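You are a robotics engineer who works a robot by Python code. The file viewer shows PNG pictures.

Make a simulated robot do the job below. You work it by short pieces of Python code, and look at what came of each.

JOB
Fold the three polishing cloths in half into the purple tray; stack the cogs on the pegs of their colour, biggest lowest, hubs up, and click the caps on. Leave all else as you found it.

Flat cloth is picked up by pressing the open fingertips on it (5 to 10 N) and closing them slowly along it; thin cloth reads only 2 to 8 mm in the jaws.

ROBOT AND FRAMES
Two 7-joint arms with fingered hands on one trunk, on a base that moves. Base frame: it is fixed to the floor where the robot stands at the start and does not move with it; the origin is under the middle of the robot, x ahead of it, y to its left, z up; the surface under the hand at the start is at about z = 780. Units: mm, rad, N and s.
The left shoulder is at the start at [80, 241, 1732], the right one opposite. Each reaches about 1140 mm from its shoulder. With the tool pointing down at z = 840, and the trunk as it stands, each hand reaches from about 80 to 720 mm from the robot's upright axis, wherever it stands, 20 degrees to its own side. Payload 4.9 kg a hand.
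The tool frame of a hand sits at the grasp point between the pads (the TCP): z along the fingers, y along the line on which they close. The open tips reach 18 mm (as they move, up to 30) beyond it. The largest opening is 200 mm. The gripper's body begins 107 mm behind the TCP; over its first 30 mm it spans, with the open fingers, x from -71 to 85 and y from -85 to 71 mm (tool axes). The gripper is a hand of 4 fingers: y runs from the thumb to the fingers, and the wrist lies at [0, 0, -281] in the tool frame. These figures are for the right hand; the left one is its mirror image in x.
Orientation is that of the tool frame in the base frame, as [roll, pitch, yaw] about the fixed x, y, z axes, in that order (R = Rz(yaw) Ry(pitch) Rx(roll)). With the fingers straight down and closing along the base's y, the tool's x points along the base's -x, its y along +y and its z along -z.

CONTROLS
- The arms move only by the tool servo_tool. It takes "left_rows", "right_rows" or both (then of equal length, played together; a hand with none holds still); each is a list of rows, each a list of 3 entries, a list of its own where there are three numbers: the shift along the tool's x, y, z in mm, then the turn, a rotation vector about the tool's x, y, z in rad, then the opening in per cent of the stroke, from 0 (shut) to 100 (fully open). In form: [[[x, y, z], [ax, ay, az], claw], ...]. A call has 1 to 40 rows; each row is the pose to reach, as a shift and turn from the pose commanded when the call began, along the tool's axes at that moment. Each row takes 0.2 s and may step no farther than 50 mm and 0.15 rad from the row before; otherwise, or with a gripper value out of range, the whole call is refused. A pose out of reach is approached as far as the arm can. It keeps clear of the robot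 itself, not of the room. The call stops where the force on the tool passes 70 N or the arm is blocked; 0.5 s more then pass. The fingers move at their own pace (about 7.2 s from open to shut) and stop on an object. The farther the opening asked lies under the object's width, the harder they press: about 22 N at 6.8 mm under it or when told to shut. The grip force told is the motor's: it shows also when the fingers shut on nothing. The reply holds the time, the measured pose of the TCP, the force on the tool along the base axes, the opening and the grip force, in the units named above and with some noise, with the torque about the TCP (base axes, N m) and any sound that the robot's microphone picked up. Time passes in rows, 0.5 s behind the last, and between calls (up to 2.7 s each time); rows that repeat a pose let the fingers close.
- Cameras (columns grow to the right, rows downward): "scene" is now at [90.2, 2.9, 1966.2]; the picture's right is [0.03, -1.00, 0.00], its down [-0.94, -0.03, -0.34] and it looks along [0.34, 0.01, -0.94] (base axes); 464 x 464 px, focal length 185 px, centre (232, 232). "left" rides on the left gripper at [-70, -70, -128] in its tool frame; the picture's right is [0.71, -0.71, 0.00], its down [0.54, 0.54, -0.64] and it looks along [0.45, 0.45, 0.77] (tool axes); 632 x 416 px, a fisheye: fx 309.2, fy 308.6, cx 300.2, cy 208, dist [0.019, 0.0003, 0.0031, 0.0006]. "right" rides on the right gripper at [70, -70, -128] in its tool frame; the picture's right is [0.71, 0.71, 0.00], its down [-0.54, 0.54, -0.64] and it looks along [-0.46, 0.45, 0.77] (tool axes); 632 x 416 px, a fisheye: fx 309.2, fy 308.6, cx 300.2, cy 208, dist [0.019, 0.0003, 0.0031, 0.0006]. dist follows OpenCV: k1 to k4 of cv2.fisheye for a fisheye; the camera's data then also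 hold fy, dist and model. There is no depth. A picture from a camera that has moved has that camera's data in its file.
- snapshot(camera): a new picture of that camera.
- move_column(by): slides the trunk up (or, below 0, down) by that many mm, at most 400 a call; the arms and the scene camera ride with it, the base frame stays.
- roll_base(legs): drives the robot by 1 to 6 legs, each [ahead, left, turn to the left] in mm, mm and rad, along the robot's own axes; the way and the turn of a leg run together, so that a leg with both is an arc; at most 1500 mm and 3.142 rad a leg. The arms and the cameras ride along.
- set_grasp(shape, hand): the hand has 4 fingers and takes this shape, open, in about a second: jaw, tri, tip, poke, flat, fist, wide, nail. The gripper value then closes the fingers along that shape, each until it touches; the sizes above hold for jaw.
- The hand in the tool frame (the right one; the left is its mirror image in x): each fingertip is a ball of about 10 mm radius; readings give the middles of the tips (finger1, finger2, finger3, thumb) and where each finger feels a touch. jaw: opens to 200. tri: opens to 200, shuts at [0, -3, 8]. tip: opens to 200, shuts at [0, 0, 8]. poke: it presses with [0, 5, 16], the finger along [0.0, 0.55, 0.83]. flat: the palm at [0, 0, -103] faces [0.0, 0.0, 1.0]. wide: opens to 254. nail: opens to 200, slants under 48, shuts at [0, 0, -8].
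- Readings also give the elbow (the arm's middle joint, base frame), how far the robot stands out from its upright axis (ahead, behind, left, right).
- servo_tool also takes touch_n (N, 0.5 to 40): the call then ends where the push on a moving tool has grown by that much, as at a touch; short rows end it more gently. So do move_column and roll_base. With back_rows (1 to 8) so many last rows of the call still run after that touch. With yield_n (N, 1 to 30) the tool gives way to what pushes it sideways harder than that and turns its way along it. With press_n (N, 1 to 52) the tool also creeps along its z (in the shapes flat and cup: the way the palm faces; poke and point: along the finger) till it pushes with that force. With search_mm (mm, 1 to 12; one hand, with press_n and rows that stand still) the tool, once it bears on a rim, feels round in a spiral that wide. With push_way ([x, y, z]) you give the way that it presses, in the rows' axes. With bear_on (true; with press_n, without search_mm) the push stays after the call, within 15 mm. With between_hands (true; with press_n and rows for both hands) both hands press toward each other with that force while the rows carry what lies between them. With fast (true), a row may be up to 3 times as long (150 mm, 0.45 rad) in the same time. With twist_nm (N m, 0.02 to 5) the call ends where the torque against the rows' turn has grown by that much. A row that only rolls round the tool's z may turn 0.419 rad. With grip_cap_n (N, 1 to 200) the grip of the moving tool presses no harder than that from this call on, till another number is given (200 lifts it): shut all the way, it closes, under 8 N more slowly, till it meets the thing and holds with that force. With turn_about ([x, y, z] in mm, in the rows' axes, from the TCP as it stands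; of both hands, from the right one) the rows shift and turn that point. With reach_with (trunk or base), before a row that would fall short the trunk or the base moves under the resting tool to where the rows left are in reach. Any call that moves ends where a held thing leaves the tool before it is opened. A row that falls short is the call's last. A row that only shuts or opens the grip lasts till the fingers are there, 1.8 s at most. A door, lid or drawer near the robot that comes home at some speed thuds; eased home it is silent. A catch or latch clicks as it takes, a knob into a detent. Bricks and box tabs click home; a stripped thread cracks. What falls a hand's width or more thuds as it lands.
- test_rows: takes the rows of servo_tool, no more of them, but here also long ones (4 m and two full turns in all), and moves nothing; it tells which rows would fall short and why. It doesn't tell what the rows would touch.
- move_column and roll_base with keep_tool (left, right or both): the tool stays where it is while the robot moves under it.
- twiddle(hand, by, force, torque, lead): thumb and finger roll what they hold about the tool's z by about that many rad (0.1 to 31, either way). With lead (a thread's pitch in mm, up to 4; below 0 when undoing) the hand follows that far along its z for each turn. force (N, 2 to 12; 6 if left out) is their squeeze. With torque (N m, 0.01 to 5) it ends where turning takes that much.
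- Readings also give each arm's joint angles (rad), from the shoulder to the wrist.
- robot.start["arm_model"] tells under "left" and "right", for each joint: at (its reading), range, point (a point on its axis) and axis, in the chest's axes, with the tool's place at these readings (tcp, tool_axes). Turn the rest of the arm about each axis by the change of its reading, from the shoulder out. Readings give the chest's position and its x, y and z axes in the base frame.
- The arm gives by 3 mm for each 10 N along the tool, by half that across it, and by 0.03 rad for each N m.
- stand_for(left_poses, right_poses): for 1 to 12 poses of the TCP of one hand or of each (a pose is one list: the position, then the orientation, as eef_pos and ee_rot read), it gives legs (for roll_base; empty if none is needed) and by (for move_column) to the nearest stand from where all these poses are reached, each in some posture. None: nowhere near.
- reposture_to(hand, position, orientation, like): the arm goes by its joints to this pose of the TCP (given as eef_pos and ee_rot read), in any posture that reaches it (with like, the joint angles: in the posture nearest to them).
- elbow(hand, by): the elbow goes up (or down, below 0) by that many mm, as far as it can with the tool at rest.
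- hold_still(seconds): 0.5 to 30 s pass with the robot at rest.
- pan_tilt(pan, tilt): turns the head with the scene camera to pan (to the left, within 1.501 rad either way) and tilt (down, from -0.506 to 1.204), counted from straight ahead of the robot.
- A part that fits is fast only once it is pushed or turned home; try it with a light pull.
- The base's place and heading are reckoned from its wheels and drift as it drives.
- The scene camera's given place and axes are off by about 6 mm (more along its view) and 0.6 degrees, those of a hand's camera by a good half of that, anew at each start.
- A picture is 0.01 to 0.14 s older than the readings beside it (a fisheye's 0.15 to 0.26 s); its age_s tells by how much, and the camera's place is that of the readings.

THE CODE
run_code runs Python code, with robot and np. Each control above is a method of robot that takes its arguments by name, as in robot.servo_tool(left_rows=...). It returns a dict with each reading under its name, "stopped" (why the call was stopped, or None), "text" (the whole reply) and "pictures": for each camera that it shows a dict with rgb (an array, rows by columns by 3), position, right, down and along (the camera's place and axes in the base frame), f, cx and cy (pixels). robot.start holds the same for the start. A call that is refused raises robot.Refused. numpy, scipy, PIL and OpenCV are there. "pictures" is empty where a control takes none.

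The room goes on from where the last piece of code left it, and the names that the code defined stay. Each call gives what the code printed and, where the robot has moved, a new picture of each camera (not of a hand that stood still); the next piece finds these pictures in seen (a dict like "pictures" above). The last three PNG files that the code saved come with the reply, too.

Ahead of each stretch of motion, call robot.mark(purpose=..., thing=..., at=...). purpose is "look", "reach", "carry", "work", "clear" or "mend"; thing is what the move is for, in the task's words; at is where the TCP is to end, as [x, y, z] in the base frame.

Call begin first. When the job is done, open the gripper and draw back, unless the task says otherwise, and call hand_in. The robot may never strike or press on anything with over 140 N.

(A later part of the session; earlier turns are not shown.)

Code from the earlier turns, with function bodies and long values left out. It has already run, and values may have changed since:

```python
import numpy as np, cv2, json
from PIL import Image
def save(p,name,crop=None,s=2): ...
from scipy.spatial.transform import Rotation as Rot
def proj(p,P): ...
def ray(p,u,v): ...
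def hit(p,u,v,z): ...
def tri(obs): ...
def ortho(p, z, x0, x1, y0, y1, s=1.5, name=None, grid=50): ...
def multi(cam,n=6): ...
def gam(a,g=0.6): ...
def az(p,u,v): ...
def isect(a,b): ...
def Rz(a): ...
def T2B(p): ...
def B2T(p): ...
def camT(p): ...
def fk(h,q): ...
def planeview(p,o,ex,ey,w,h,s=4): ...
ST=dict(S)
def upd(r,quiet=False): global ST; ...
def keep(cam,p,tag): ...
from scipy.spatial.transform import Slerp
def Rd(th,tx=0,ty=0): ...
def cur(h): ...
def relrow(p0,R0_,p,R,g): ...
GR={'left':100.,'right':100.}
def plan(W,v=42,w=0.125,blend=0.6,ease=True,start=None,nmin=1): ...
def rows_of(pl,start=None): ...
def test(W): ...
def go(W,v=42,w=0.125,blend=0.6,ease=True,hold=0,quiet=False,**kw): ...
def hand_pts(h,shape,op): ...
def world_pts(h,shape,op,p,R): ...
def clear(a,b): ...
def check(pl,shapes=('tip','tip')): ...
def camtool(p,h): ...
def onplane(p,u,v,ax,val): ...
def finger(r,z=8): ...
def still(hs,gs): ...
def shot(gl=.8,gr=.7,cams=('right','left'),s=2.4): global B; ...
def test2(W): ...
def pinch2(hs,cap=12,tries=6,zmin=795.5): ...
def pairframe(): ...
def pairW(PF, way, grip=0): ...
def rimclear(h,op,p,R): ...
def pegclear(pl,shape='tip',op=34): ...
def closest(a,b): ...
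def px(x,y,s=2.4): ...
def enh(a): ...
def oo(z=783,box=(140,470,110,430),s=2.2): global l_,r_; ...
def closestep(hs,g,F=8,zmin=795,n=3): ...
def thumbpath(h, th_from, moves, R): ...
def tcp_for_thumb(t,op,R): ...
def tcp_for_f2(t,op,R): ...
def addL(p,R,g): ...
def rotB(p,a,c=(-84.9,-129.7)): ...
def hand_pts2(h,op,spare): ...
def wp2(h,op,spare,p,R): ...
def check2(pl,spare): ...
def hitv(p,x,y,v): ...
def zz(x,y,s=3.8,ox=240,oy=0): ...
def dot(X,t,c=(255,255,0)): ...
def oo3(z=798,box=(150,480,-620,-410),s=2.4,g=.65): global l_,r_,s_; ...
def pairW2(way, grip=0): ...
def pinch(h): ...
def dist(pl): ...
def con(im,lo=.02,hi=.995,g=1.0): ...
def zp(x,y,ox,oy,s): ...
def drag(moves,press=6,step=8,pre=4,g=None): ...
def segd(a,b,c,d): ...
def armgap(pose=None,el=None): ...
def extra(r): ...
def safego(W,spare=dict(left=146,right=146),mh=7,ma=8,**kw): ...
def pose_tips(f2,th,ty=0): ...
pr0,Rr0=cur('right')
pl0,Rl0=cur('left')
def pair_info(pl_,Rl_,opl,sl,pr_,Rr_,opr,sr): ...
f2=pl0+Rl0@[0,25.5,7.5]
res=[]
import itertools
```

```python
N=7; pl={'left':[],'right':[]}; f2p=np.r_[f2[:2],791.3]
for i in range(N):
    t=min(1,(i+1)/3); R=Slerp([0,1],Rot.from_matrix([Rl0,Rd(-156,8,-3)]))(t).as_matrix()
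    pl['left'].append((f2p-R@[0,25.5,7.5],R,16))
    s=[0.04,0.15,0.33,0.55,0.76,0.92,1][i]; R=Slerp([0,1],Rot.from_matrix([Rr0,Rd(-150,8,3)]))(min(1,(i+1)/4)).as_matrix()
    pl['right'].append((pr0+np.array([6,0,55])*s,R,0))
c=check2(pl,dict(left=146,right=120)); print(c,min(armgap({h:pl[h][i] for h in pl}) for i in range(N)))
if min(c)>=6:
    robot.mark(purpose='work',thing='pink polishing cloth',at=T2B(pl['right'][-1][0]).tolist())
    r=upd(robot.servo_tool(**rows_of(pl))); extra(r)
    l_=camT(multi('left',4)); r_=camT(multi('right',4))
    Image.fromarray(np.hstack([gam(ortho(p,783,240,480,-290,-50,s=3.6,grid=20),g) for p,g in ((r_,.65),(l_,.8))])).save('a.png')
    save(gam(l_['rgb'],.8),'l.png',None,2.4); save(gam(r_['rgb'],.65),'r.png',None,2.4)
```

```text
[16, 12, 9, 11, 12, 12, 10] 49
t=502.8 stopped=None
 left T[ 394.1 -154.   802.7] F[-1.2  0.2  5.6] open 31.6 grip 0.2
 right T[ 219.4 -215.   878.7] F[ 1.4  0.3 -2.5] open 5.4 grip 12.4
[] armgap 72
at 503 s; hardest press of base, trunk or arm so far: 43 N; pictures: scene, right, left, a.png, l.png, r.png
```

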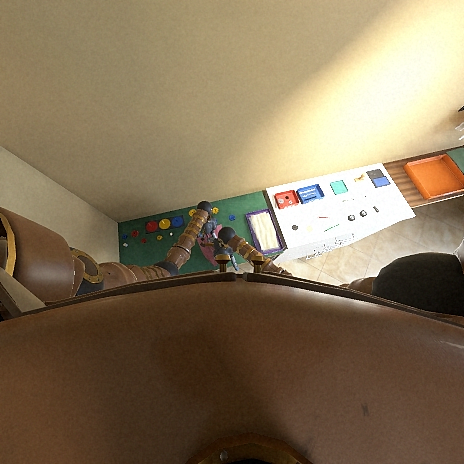

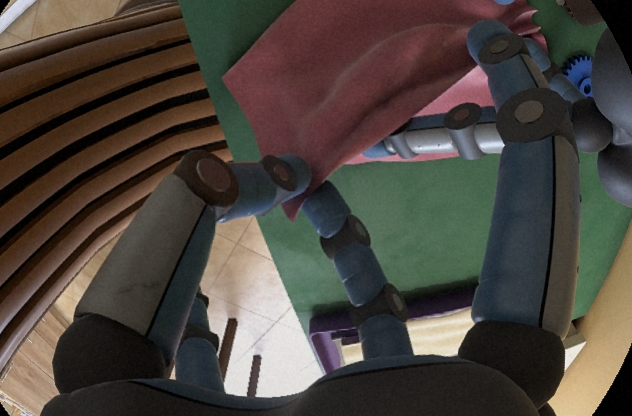

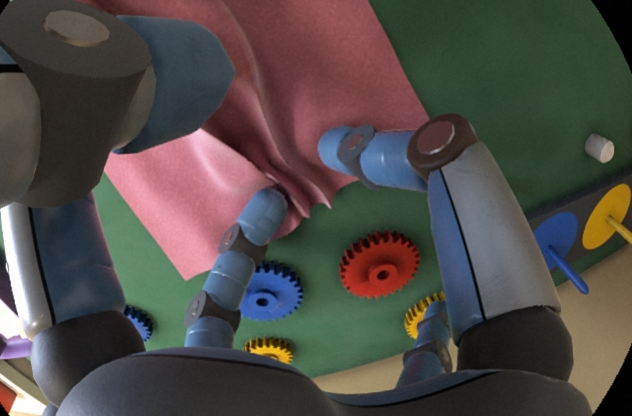

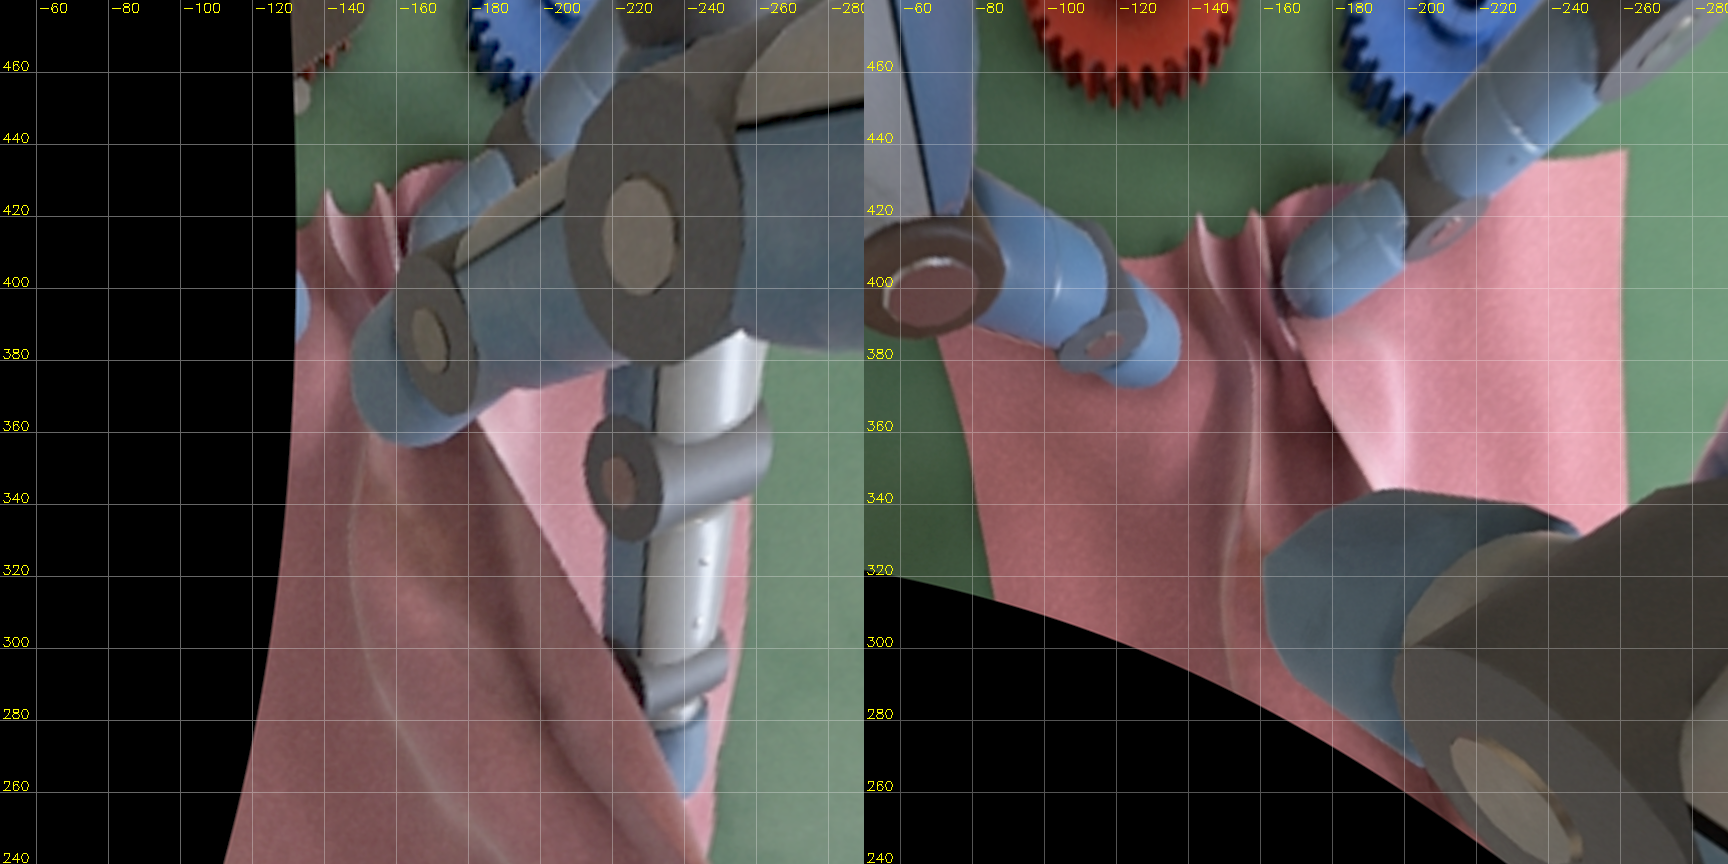

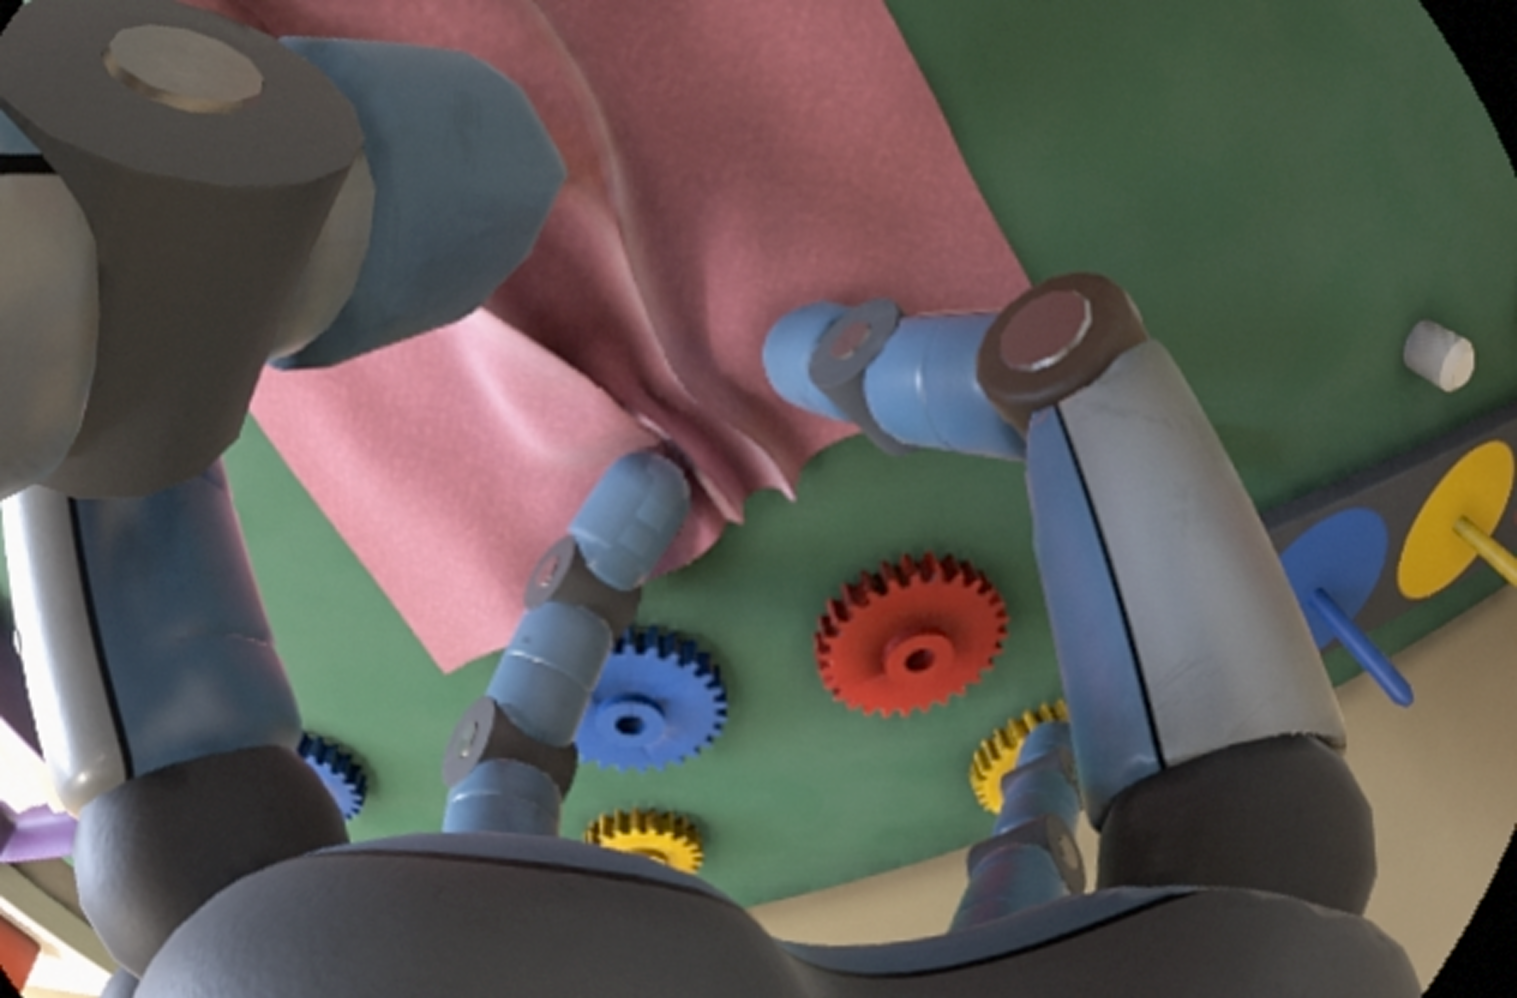

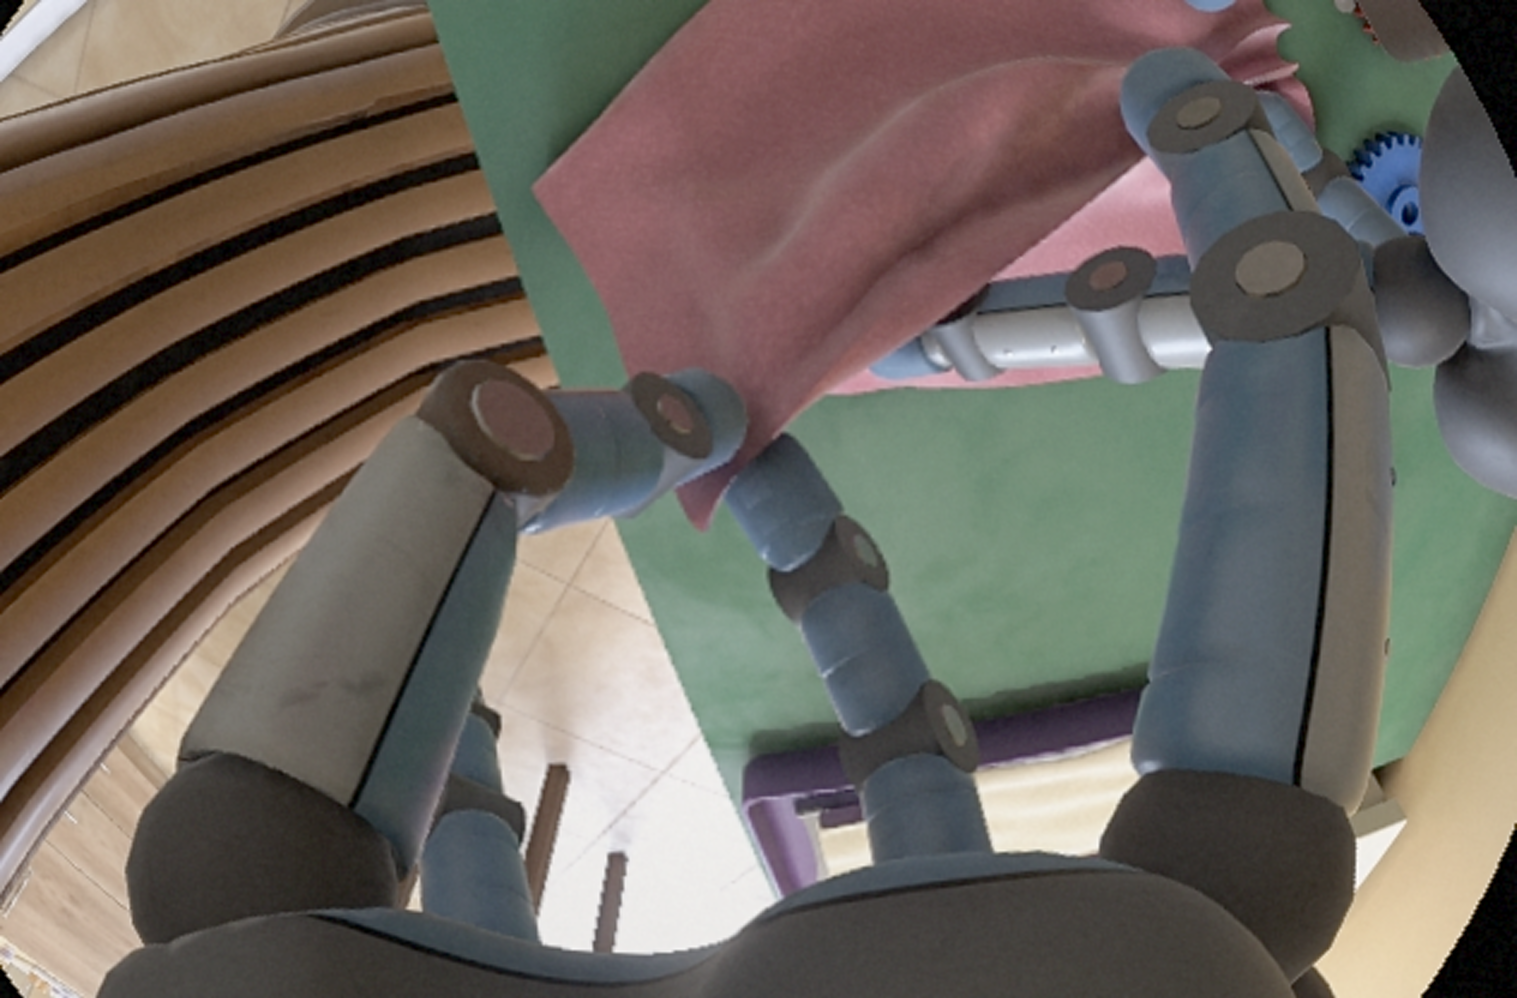

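```python
pl0,Rl0=cur('left'); pr0,Rr0=cur('right')
res=[]
for thl,tx,tyl,th,tr,tyr in itertools.product((-165,-160,-155,-150,-145),(-4,2,8),(-6,0,8,16),(-155,-150,-143,-135),(2,8),(3,15,25)):
    RLn=Rd(thl,tx,tyl); pn=np.array([364,-172,795])-RLn@[0,0,7.5]
    if tyl<-5: continue
    c=pair_info(pn,RLn,28,146,pr0,Rd(th,tr,tyr),0,120)
    res.append((c[0],c[1:],thl,tx,tyl,th,tr,tyr))
res.sort(key=lambda x:-x[0]); 
for x in res[:15]: print(x)
```

```text
(4, (np.int64(63), np.int64(20)), -145, 8, 8, -135, 2, 25)
(3, (np.int64(108), np.int64(8)), -165, -4, 0, -135, 2, 3)
(3, (np.int64(93), np.int64(15)), -165, -4, 0, -135, 2, 15)
(0, (np.int64(94), np.int64(20)), -165, -4, 0, -135, 2, 25)
(0, (np.int64(108), np.int64(8)), -150, 8, 8, -135, 2, 15)
(0, (np.int64(63), np.int64(20)), -145, 8, 16, -135, 2, 25)
(-1, (np.int64(93), np.int64(10)), -165, -4, 0, -135, 8, 3)
(-1, (np.int64(93), np.int64(15)), -165, -4, 0, -135, 8, 15)
(-1, (np.int64(108), np.int64(6)), -165, 2, 0, -143, 2, 3)
(-1, (np.int64(94), np.int64(16)), -165, 2, 0, -143, 2, 15)
(-1, (np.int64(93), np.int64(9)), -160, -4, 0, -135, 8, 3)
(-1, (np.int64(94), np.int64(16)), -160, -4, 0, -135, 8, 15)
(-1, (np.int64(67), np.int64(20)), -150, 8, 8, -135, 2, 3)
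(-1, (np.int64(108), np.int64(11)), -150, 8, 8, -135, 2, 25)
(-1, (np.int64(65), np.int64(20)), -145, 8, 8, -135, 2, 15)
at 503 s; hardest press of base, trunk or arm so far: 43 N; pictures: none, as the robot has not moved
```

```python
res=[]
for (pr,lab) in((pr0,'hi'),(np.array([209,-215,850.]),'mid'),(np.array([205,-215,828.]),'lo')):
  out=[]
  for thl,tx,tyl,th,tr,tyr in itertools.product((-172,-165,-158,-151,-144),(-5,3,10),(-3,5),(-150,-140,-125,-110,-95),(-5,5),(3,18)):
    RLn=Rd(thl,tx,tyl); pn=np.array([366,-172,795])-RLn@[0,0,7.5]
    c=pair_info(pn,RLn,28,146,pr,Rd(th,tr,tyr),0,120)
    out.append((c[0],lab,thl,tx,tyl,th,tr,tyr))
  out.sort(key=lambda x:-x[0])
  for x in out[:4]: print(x)
  for thr in(-150,-140,-125): print('  best at',[x for x in out if x[5]==thr][0])
```

```text
(30, 'hi', -144, 10, -3, -110, -5, 18)
(28, 'hi', -144, 10, -3, -110, -5, 3)
(28, 'hi', -144, 10, 5, -110, -5, 18)
(24, 'hi', -144, 10, -3, -95, -5, 18)
  best at (4, 'hi', -172, 10, -3, -150, 5, 3)
  best at (8, 'hi', -172, 3, -3, -140, 5, 3)
  best at (16, 'hi', -144, 10, 5, -125, -5, 3)
(20, 'mid', -144, 10, -3, -125, -5, 18)
(19, 'mid', -144, 10, 5, -110, -5, 18)
(18, 'mid', -144, 10, -3, -125, -5, 3)
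(18, 'mid', -144, 10, -3, -110, -5, 18)
  best at (8, 'mid', -172, 10, -3, -150, -5, 3)
  best at (11, 'mid', -172, 3, -3, -140, -5, 3)
  best at (20, 'mid', -144, 10, -3, -125, -5, 18)
(16, 'lo', -144, 10, 5, -125, -5, 18)
(15, 'lo', -144, 10, -3, -140, -5, 18)
(13, 'lo', -172, -5, -3, -125, -5, 3)
(13, 'lo', -172, -5, 5, -125, -5, 3)
  best at (10, 'lo', -151, 10, -3, -150, 5, 18)
  best at (15, 'lo', -144, 10, -3, -140, -5, 18)
  best at (16, 'lo', -144, 10, 5, -125, -5, 18)
at 503 s; hardest press of base, trunk or arm so far: 43 N; pictures: none, as the robot has not moved
```

```python
RLn=Rd(-147,7,-1); RRn=Rd(-118,-3,5)
pn=np.array([368,-172,797])-RLn@[0,0,7.5]
pinR=pr0+Rr0@[0,0,7]; prn=pinR+[0,0,0]-RRn@[0,0,7]
W={'left':[(pl0+[0,-2,7],Rd(-154,8,-3),16),((pl0+pn)/2+[3,-2,9],Rd(-150,7.5,-2),15),(pn+[0,0,5],RLn,14),(pn,RLn,14)],
   'right':[(pr0,Rd(-143,5,3),0),(prn,Rd(-126,0,4),0),(prn,RRn,0),(prn,RRn,0)]}
robot.mark(purpose='reach',thing='pink polishing cloth',at=T2B(pn).tolist())
r=safego(W,spare=dict(left=146,right=120),v=8,w=0.08,mh=3)
if r is not None: shot(s=2.4); print(ST['right_fingertips'])
```

```text
rows 10 hands -7 arms 51 []
NOT RUN [7, 1, -4, -7, -5, 0, 4, 7, 10, 10] [70, 66, 63, 60, 58, 55, 54, 52, 51, 51]
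at 503 s; hardest press of base, trunk or arm so far: 43 N; pictures: scene
```

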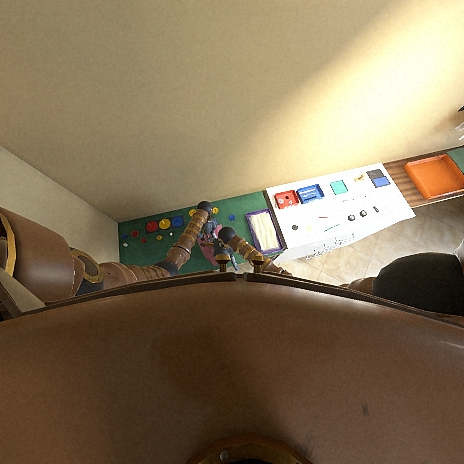

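```python
best=[]
for up,dzr,tyr,tyl in itertools.product((14,24,34),(0,-10),(3,-8),(-3,-10)):
    W={'left':[(pl0+[2,-2,up*.7],Rd(-155,8,-3),16),(pl0+[0,-10,up],Rd(-150,8,tyl),15),((pl0+pn)/2+[0,-4,up*.8],Rd(-147,7.5,tyl/2),15),(pn+[0,0,6],RLn,14),(pn,RLn,14)],
       'right':[(pr0+[0,0,dzr/2],Rd(-149,6,tyr),0),(prn+[0,0,dzr],Rd(-132,2,tyr),0),(prn+[0,0,dzr],Rd(-116,-3,3),0),(prn,Rd(-113,-4,5),0),(prn,Rd(-113,-4,5),0)]}
    pl=plan(W,v=12,w=0.1); c=check2(pl,dict(left=146,right=120)); best.append((min(c),up,dzr,tyr,tyl,c,W))
best.sort(key=lambda x:-x[0])
for b in best[:10]: print(b[:6])
```

```text
(12, 24, -10, 3, -10, [12, 12, 13, 19, 17, 15, 12, 14, 19, 17, 18])
(12, 34, 0, 3, -10, [12, 13, 13, 16, 20, 16, 14, 14, 16, 18, 17, 18])
(11, 34, 0, -8, -10, [11, 12, 12, 12, 18, 13, 12, 12, 14, 16, 18, 17, 18])
(11, 34, -10, 3, -3, [12, 15, 14, 12, 14, 14, 11, 11, 13, 16, 17, 18])
(10, 24, -10, -8, -10, [10, 12, 11, 13, 17, 13, 11, 11, 14, 18, 17, 18])
(9, 24, 0, 3, -10, [11, 10, 9, 14, 23, 21, 19, 20, 19, 18, 18])
(8, 14, -10, 3, -10, [10, 8, 11, 19, 21, 19, 19, 20, 18, 18])
(8, 24, 0, -8, -10, [10, 10, 8, 10, 16, 19, 18, 19, 20, 19, 18, 18])
(8, 34, 0, 3, -3, [12, 13, 11, 8, 9, 12, 14, 17, 18, 17, 17, 18])
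(8, 34, -10, -8, -3, [11, 14, 12, 8, 8, 10, 10, 10, 10, 13, 16, 17, 18])
at 503 s; hardest press of base, trunk or arm so far: 43 N; pictures: none, as the robot has not moved
```

```python
up,dzr,tyr,tyl=30,0,3,-10
W={'left':[(pl0+[2,-2,up*.7],Rd(-155,8,-3),16),(pl0+[0,-10,up],Rd(-150,8,tyl),15),((pl0+pn)/2+[0,-4,up*.8],Rd(-147,7.5,tyl/2),15),(pn+[0,0,8],RLn,14),(pn+[0,0,3],RLn,14)],
   'right':[(pr0+[0,0,dzr/2],Rd(-149,6,tyr),0),(prn+[0,0,dzr],Rd(-132,2,tyr),0),(prn+[0,0,dzr],Rd(-116,-3,3),0),(prn,Rd(-113,-4,5),0),(prn,Rd(-113,-4,5),0)]}
robot.mark(purpose='reach',thing='pink polishing cloth',at=T2B(pn).tolist())
r=safego(W,spare=dict(left=146,right=120),v=12,w=0.1,mh=7)
if r is not None:
    shot(s=2.4); print(ST['right_fingertips'])
```

```text
rows 12 hands 11 arms 53 []
t=506.0 stopped=None
 left T[ 369.  -173.   805.8] F[0.4 0.2 2.1] open 27.9 grip 0.0
 right T[ 219.2 -214.3  878.8] F[ 0.7 -1.6 -1.4] open 5.4 grip 12.5
[] armgap 40
[[114.8, 0.0, 6.0], [-1.0, 10.1, 7.1], [-123.6, 0.4, 3.6], [0.7, -8.6, 6.9]]
at 506 s; hardest press of base, trunk or arm so far: 43 N; pictures: scene, right, left, r.png, l.png
```

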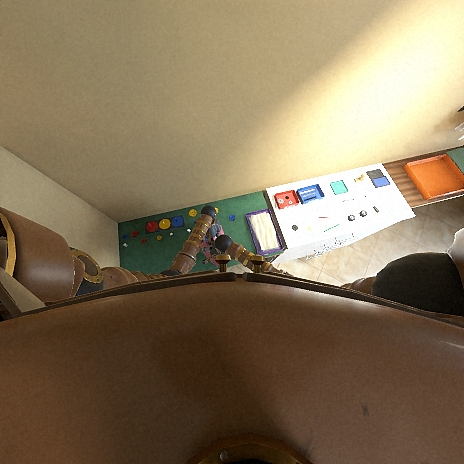

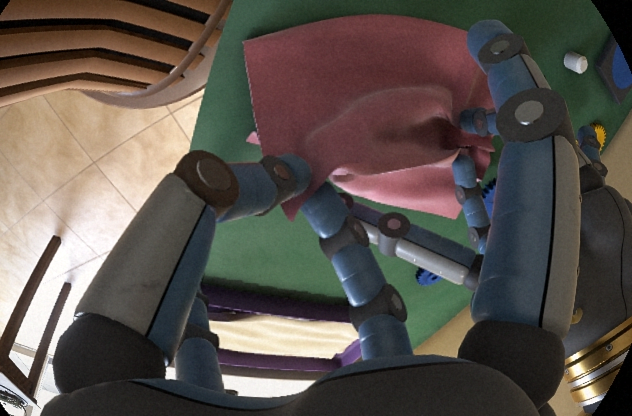

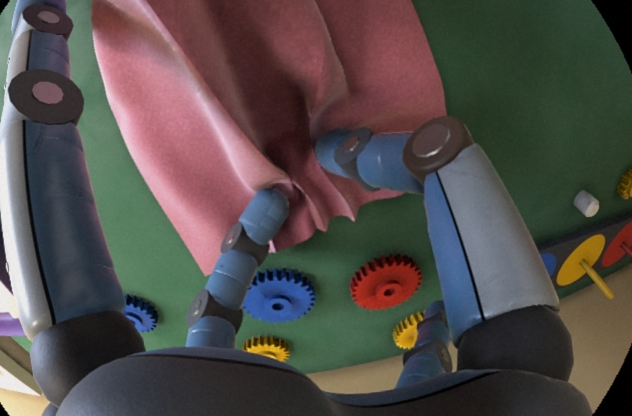

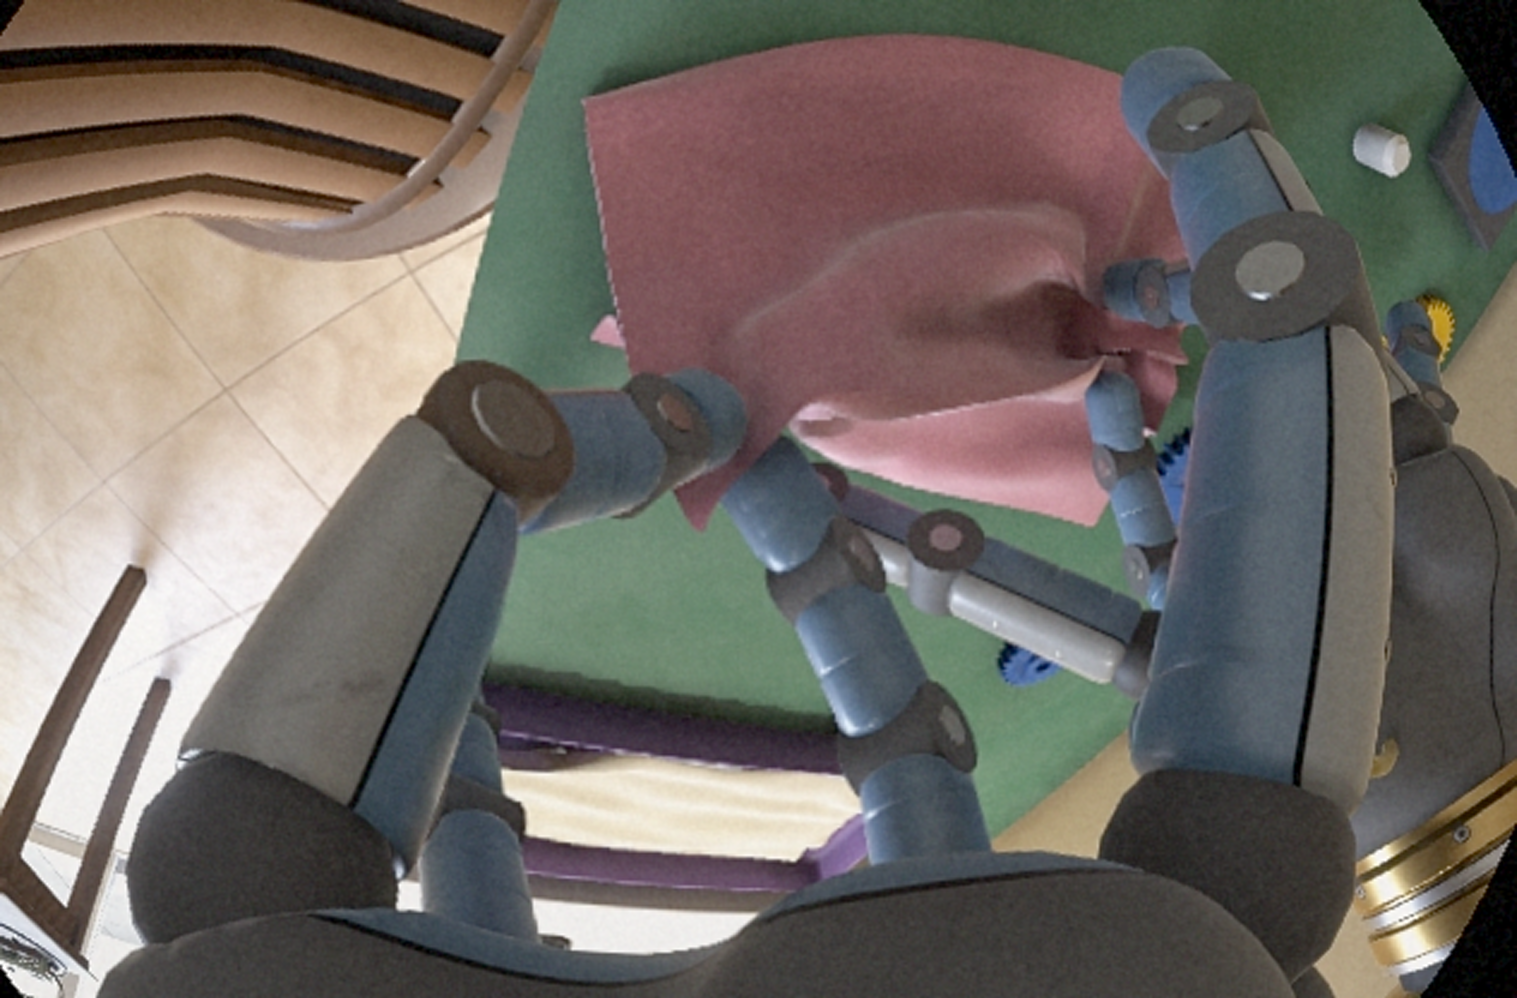

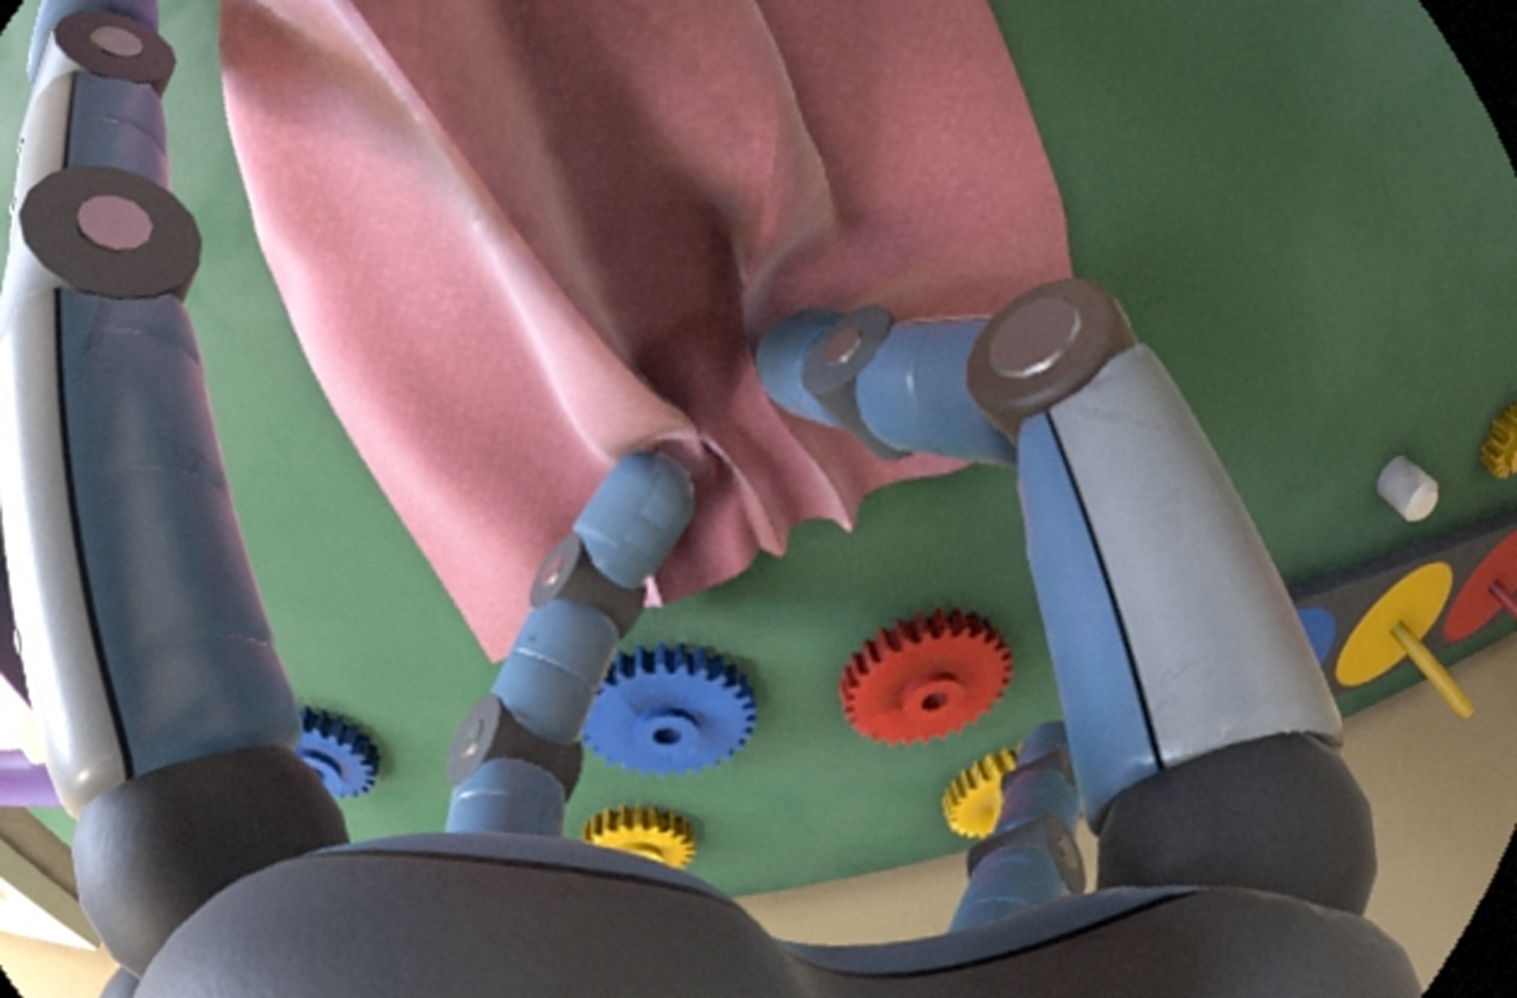

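```python
l_=camT(multi('left',5)); r_=camT(multi('right',5))
a=gam(l_['rgb'][60:280,200:400],.75); b=gam(r_['rgb'][70:230,380:520],.55)
a=cv2.resize(a,None,fx=5,fy=5,interpolation=cv2.INTER_CUBIC); b=cv2.resize(b,None,fx=6.875,fy=6.875,interpolation=cv2.INTER_CUBIC)
Image.fromarray(np.hstack([a,b[:1100]])).save('a.png')
for nm,(xl,yl),(xr,yr) in [('crest end',(693,430),(1103,362)),('ridge1 edge',(780,555),(1186,362)),('k9 near thumb',(745,285),(1062,272)),('k9 shoulder',(832,222),(1075,210)),('F',(493,662),(1095,526)),('finger2',(648,492),(1112,395))]:
    X,e=tri([(l_,xl/2.4,yl/2.4),(r_,xr/2.4,yr/2.4)]); print(nm,X.round(1),np.round(e,1))
p,R=cur('left'); print([(p+R@np.array(ST['left_fingertips'][i])).round(1) for i in(1,3)])
Image.fromarray(np.hstack([gam(ortho(p,783,240,480,-290,-50,s=3.6,grid=20),g) for p,g in ((r_,.6),(l_,.8))])).save('b.png')
```

```text
crest end [ 358.2 -175.9  806.3] [0.8 0.8]
ridge1 edge [ 406.7 -162.8  794.8] [1.8 1.8]
k9 near thumb [ 337.1 -157.6  784.6] [1.4 1.4]
k9 shoulder [ 326.7 -136.   786.2] [1.9 1.9]
F [ 407.2 -240.1  810.3] [2. 2.]
finger2 [ 370.7 -187.2  806.8] [2.6 2.6]
[array([ 381.8, -192.9,  794.8]), array([ 355. , -151.9,  800.9])]
at 506 s; hardest press of base, trunk or arm so far: 43 N; pictures: a.png, b.png
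```

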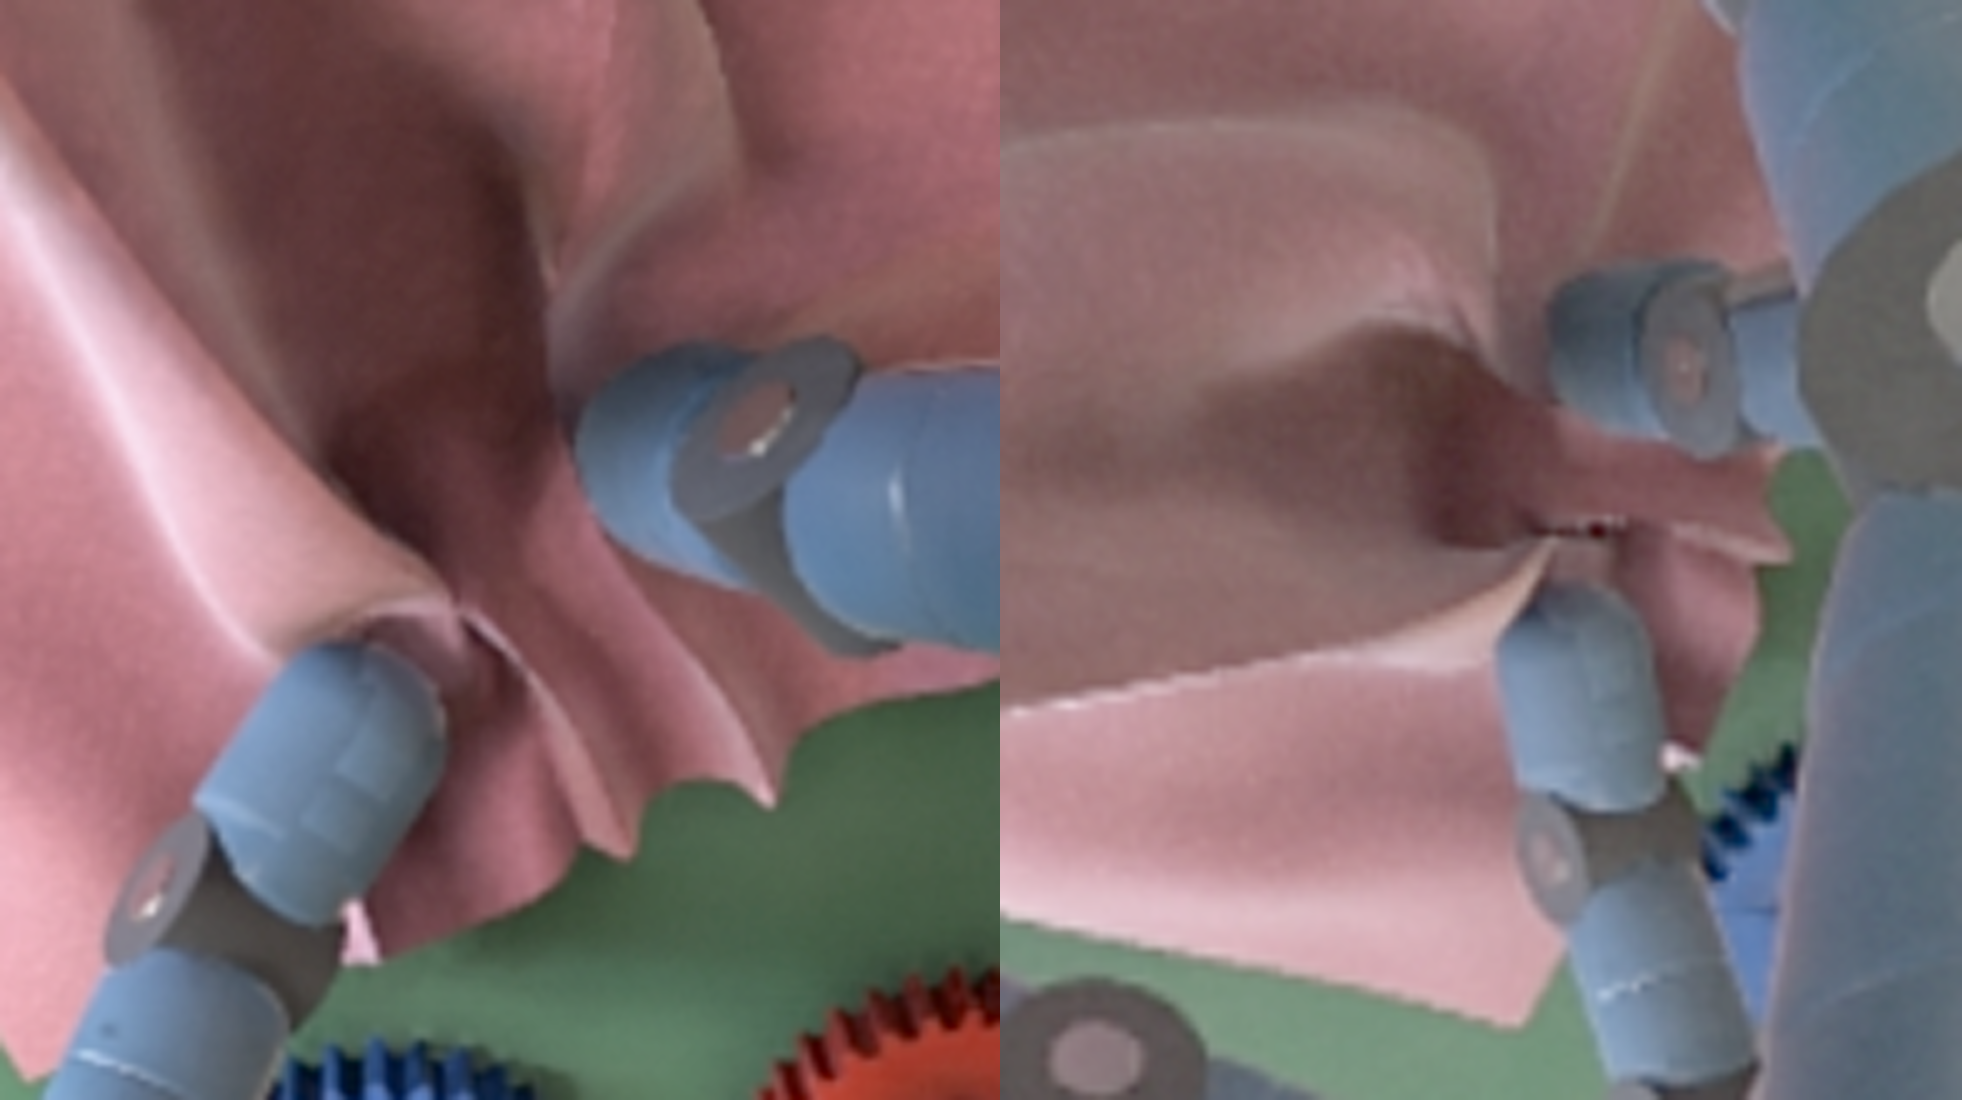

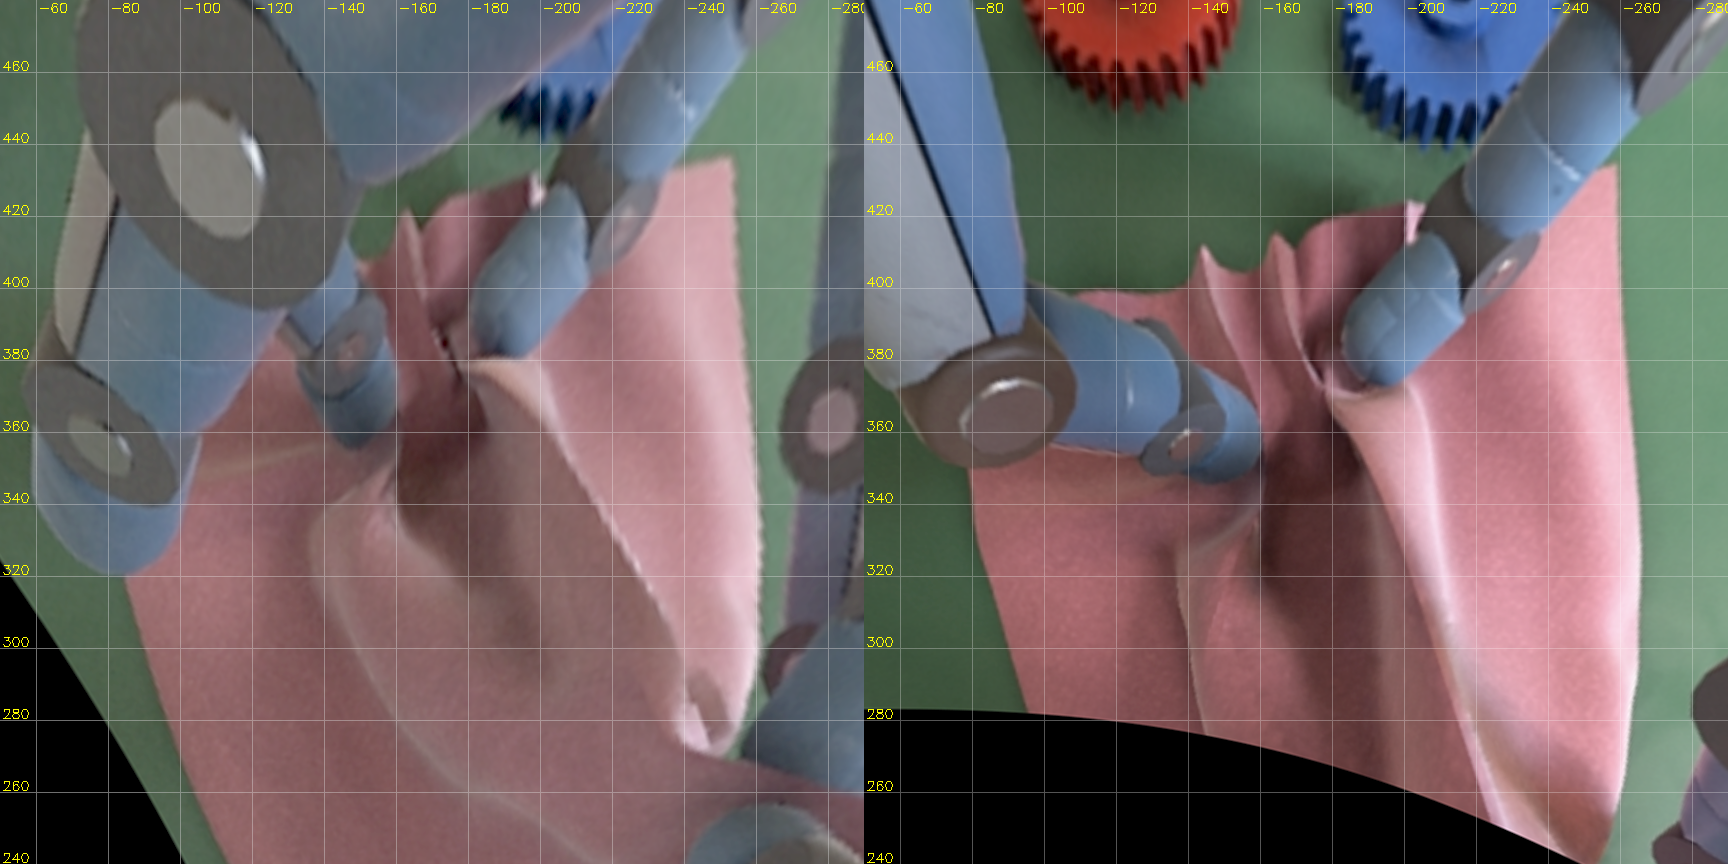

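```python
pl0,Rl0=cur('left'); rows=[]
tgt=np.array([367,-177,794.8])
c0=pl0+Rl0@[0,0,7.5]
for i,g in enumerate((11.5,9,6.5,4,4,4)):
    t=min(1,(i+1)/4); c=c0*(1-t)+tgt*t; c[2]=c0[2]+(tgt[2]-c0[2])*[0,.2,.6,1,1,1][i]
    rows.append((c-Rl0@[0,0,7.5],Rl0,g))
pl={'left':rows}; c=check2(pl,dict(left=146,right=120)); print(c,rows[-1][0])
if min(c)>=5:
    robot.mark(purpose='work',thing='pink polishing cloth',at=T2B(rows[-1][0]).tolist())
    r=upd(robot.servo_tool(**rows_of(pl))); extra(r); GR['left']=4; print(ST['left_fingertips'])
    p1,R1=cur('left')
    r=safego({'left':[(p1+[0,0,8],R1,4),(p1+[4,1,24],R1,0)]},spare=dict(left=120,right=120),v=7,mh=5)
    print(ST['left_fingertips']); shot(s=2.4)
```

```text
[18, 18, 19, 20, 20, 20] [ 367.61322984 -177.70343274  802.24171563]
t=507.6 stopped=None
 left T[ 367.7 -177.2  802.9] F[0.7 1.1 3.8] open 16.7 grip 12.1
 right T[ 218.8 -214.4  879. ] F[ 0.6 -1.5 -1.3] open 5.4 grip 12.2
['left_touch: [-, -, [123.0, 1.2, 10.9], -]'] armgap 38
[[-117.0, -0.1, 6.1], [0.7, 6.1, 0.8], [122.9, 0.0, 2.5], [0.1, -9.8, 3.5]]
rows 5 hands 17 arms 38 []
t=508.7 stopped=stopped in row 4 (left hand): the held thing left the tool; the commanded pose is now the measured one
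 left T[ 368.9 -176.4  822. ] F[ 0.4 -1.   2.2] open 9.2 grip 0.1
 right T[ 218.8 -214.5  879. ] F[ 0.6 -1.4 -1.3] open 5.4 grip 12.0
[] armgap 37
[[-135.9, 0.1, -5.6], [0.4, 11.2, 5.9], [137.4, -0.3, -6.1], [0.2, -12.2, 7.1]]
at 509 s; hardest press of base, trunk or arm so far: 43 N; pictures: scene, left, r.png, l.png
```

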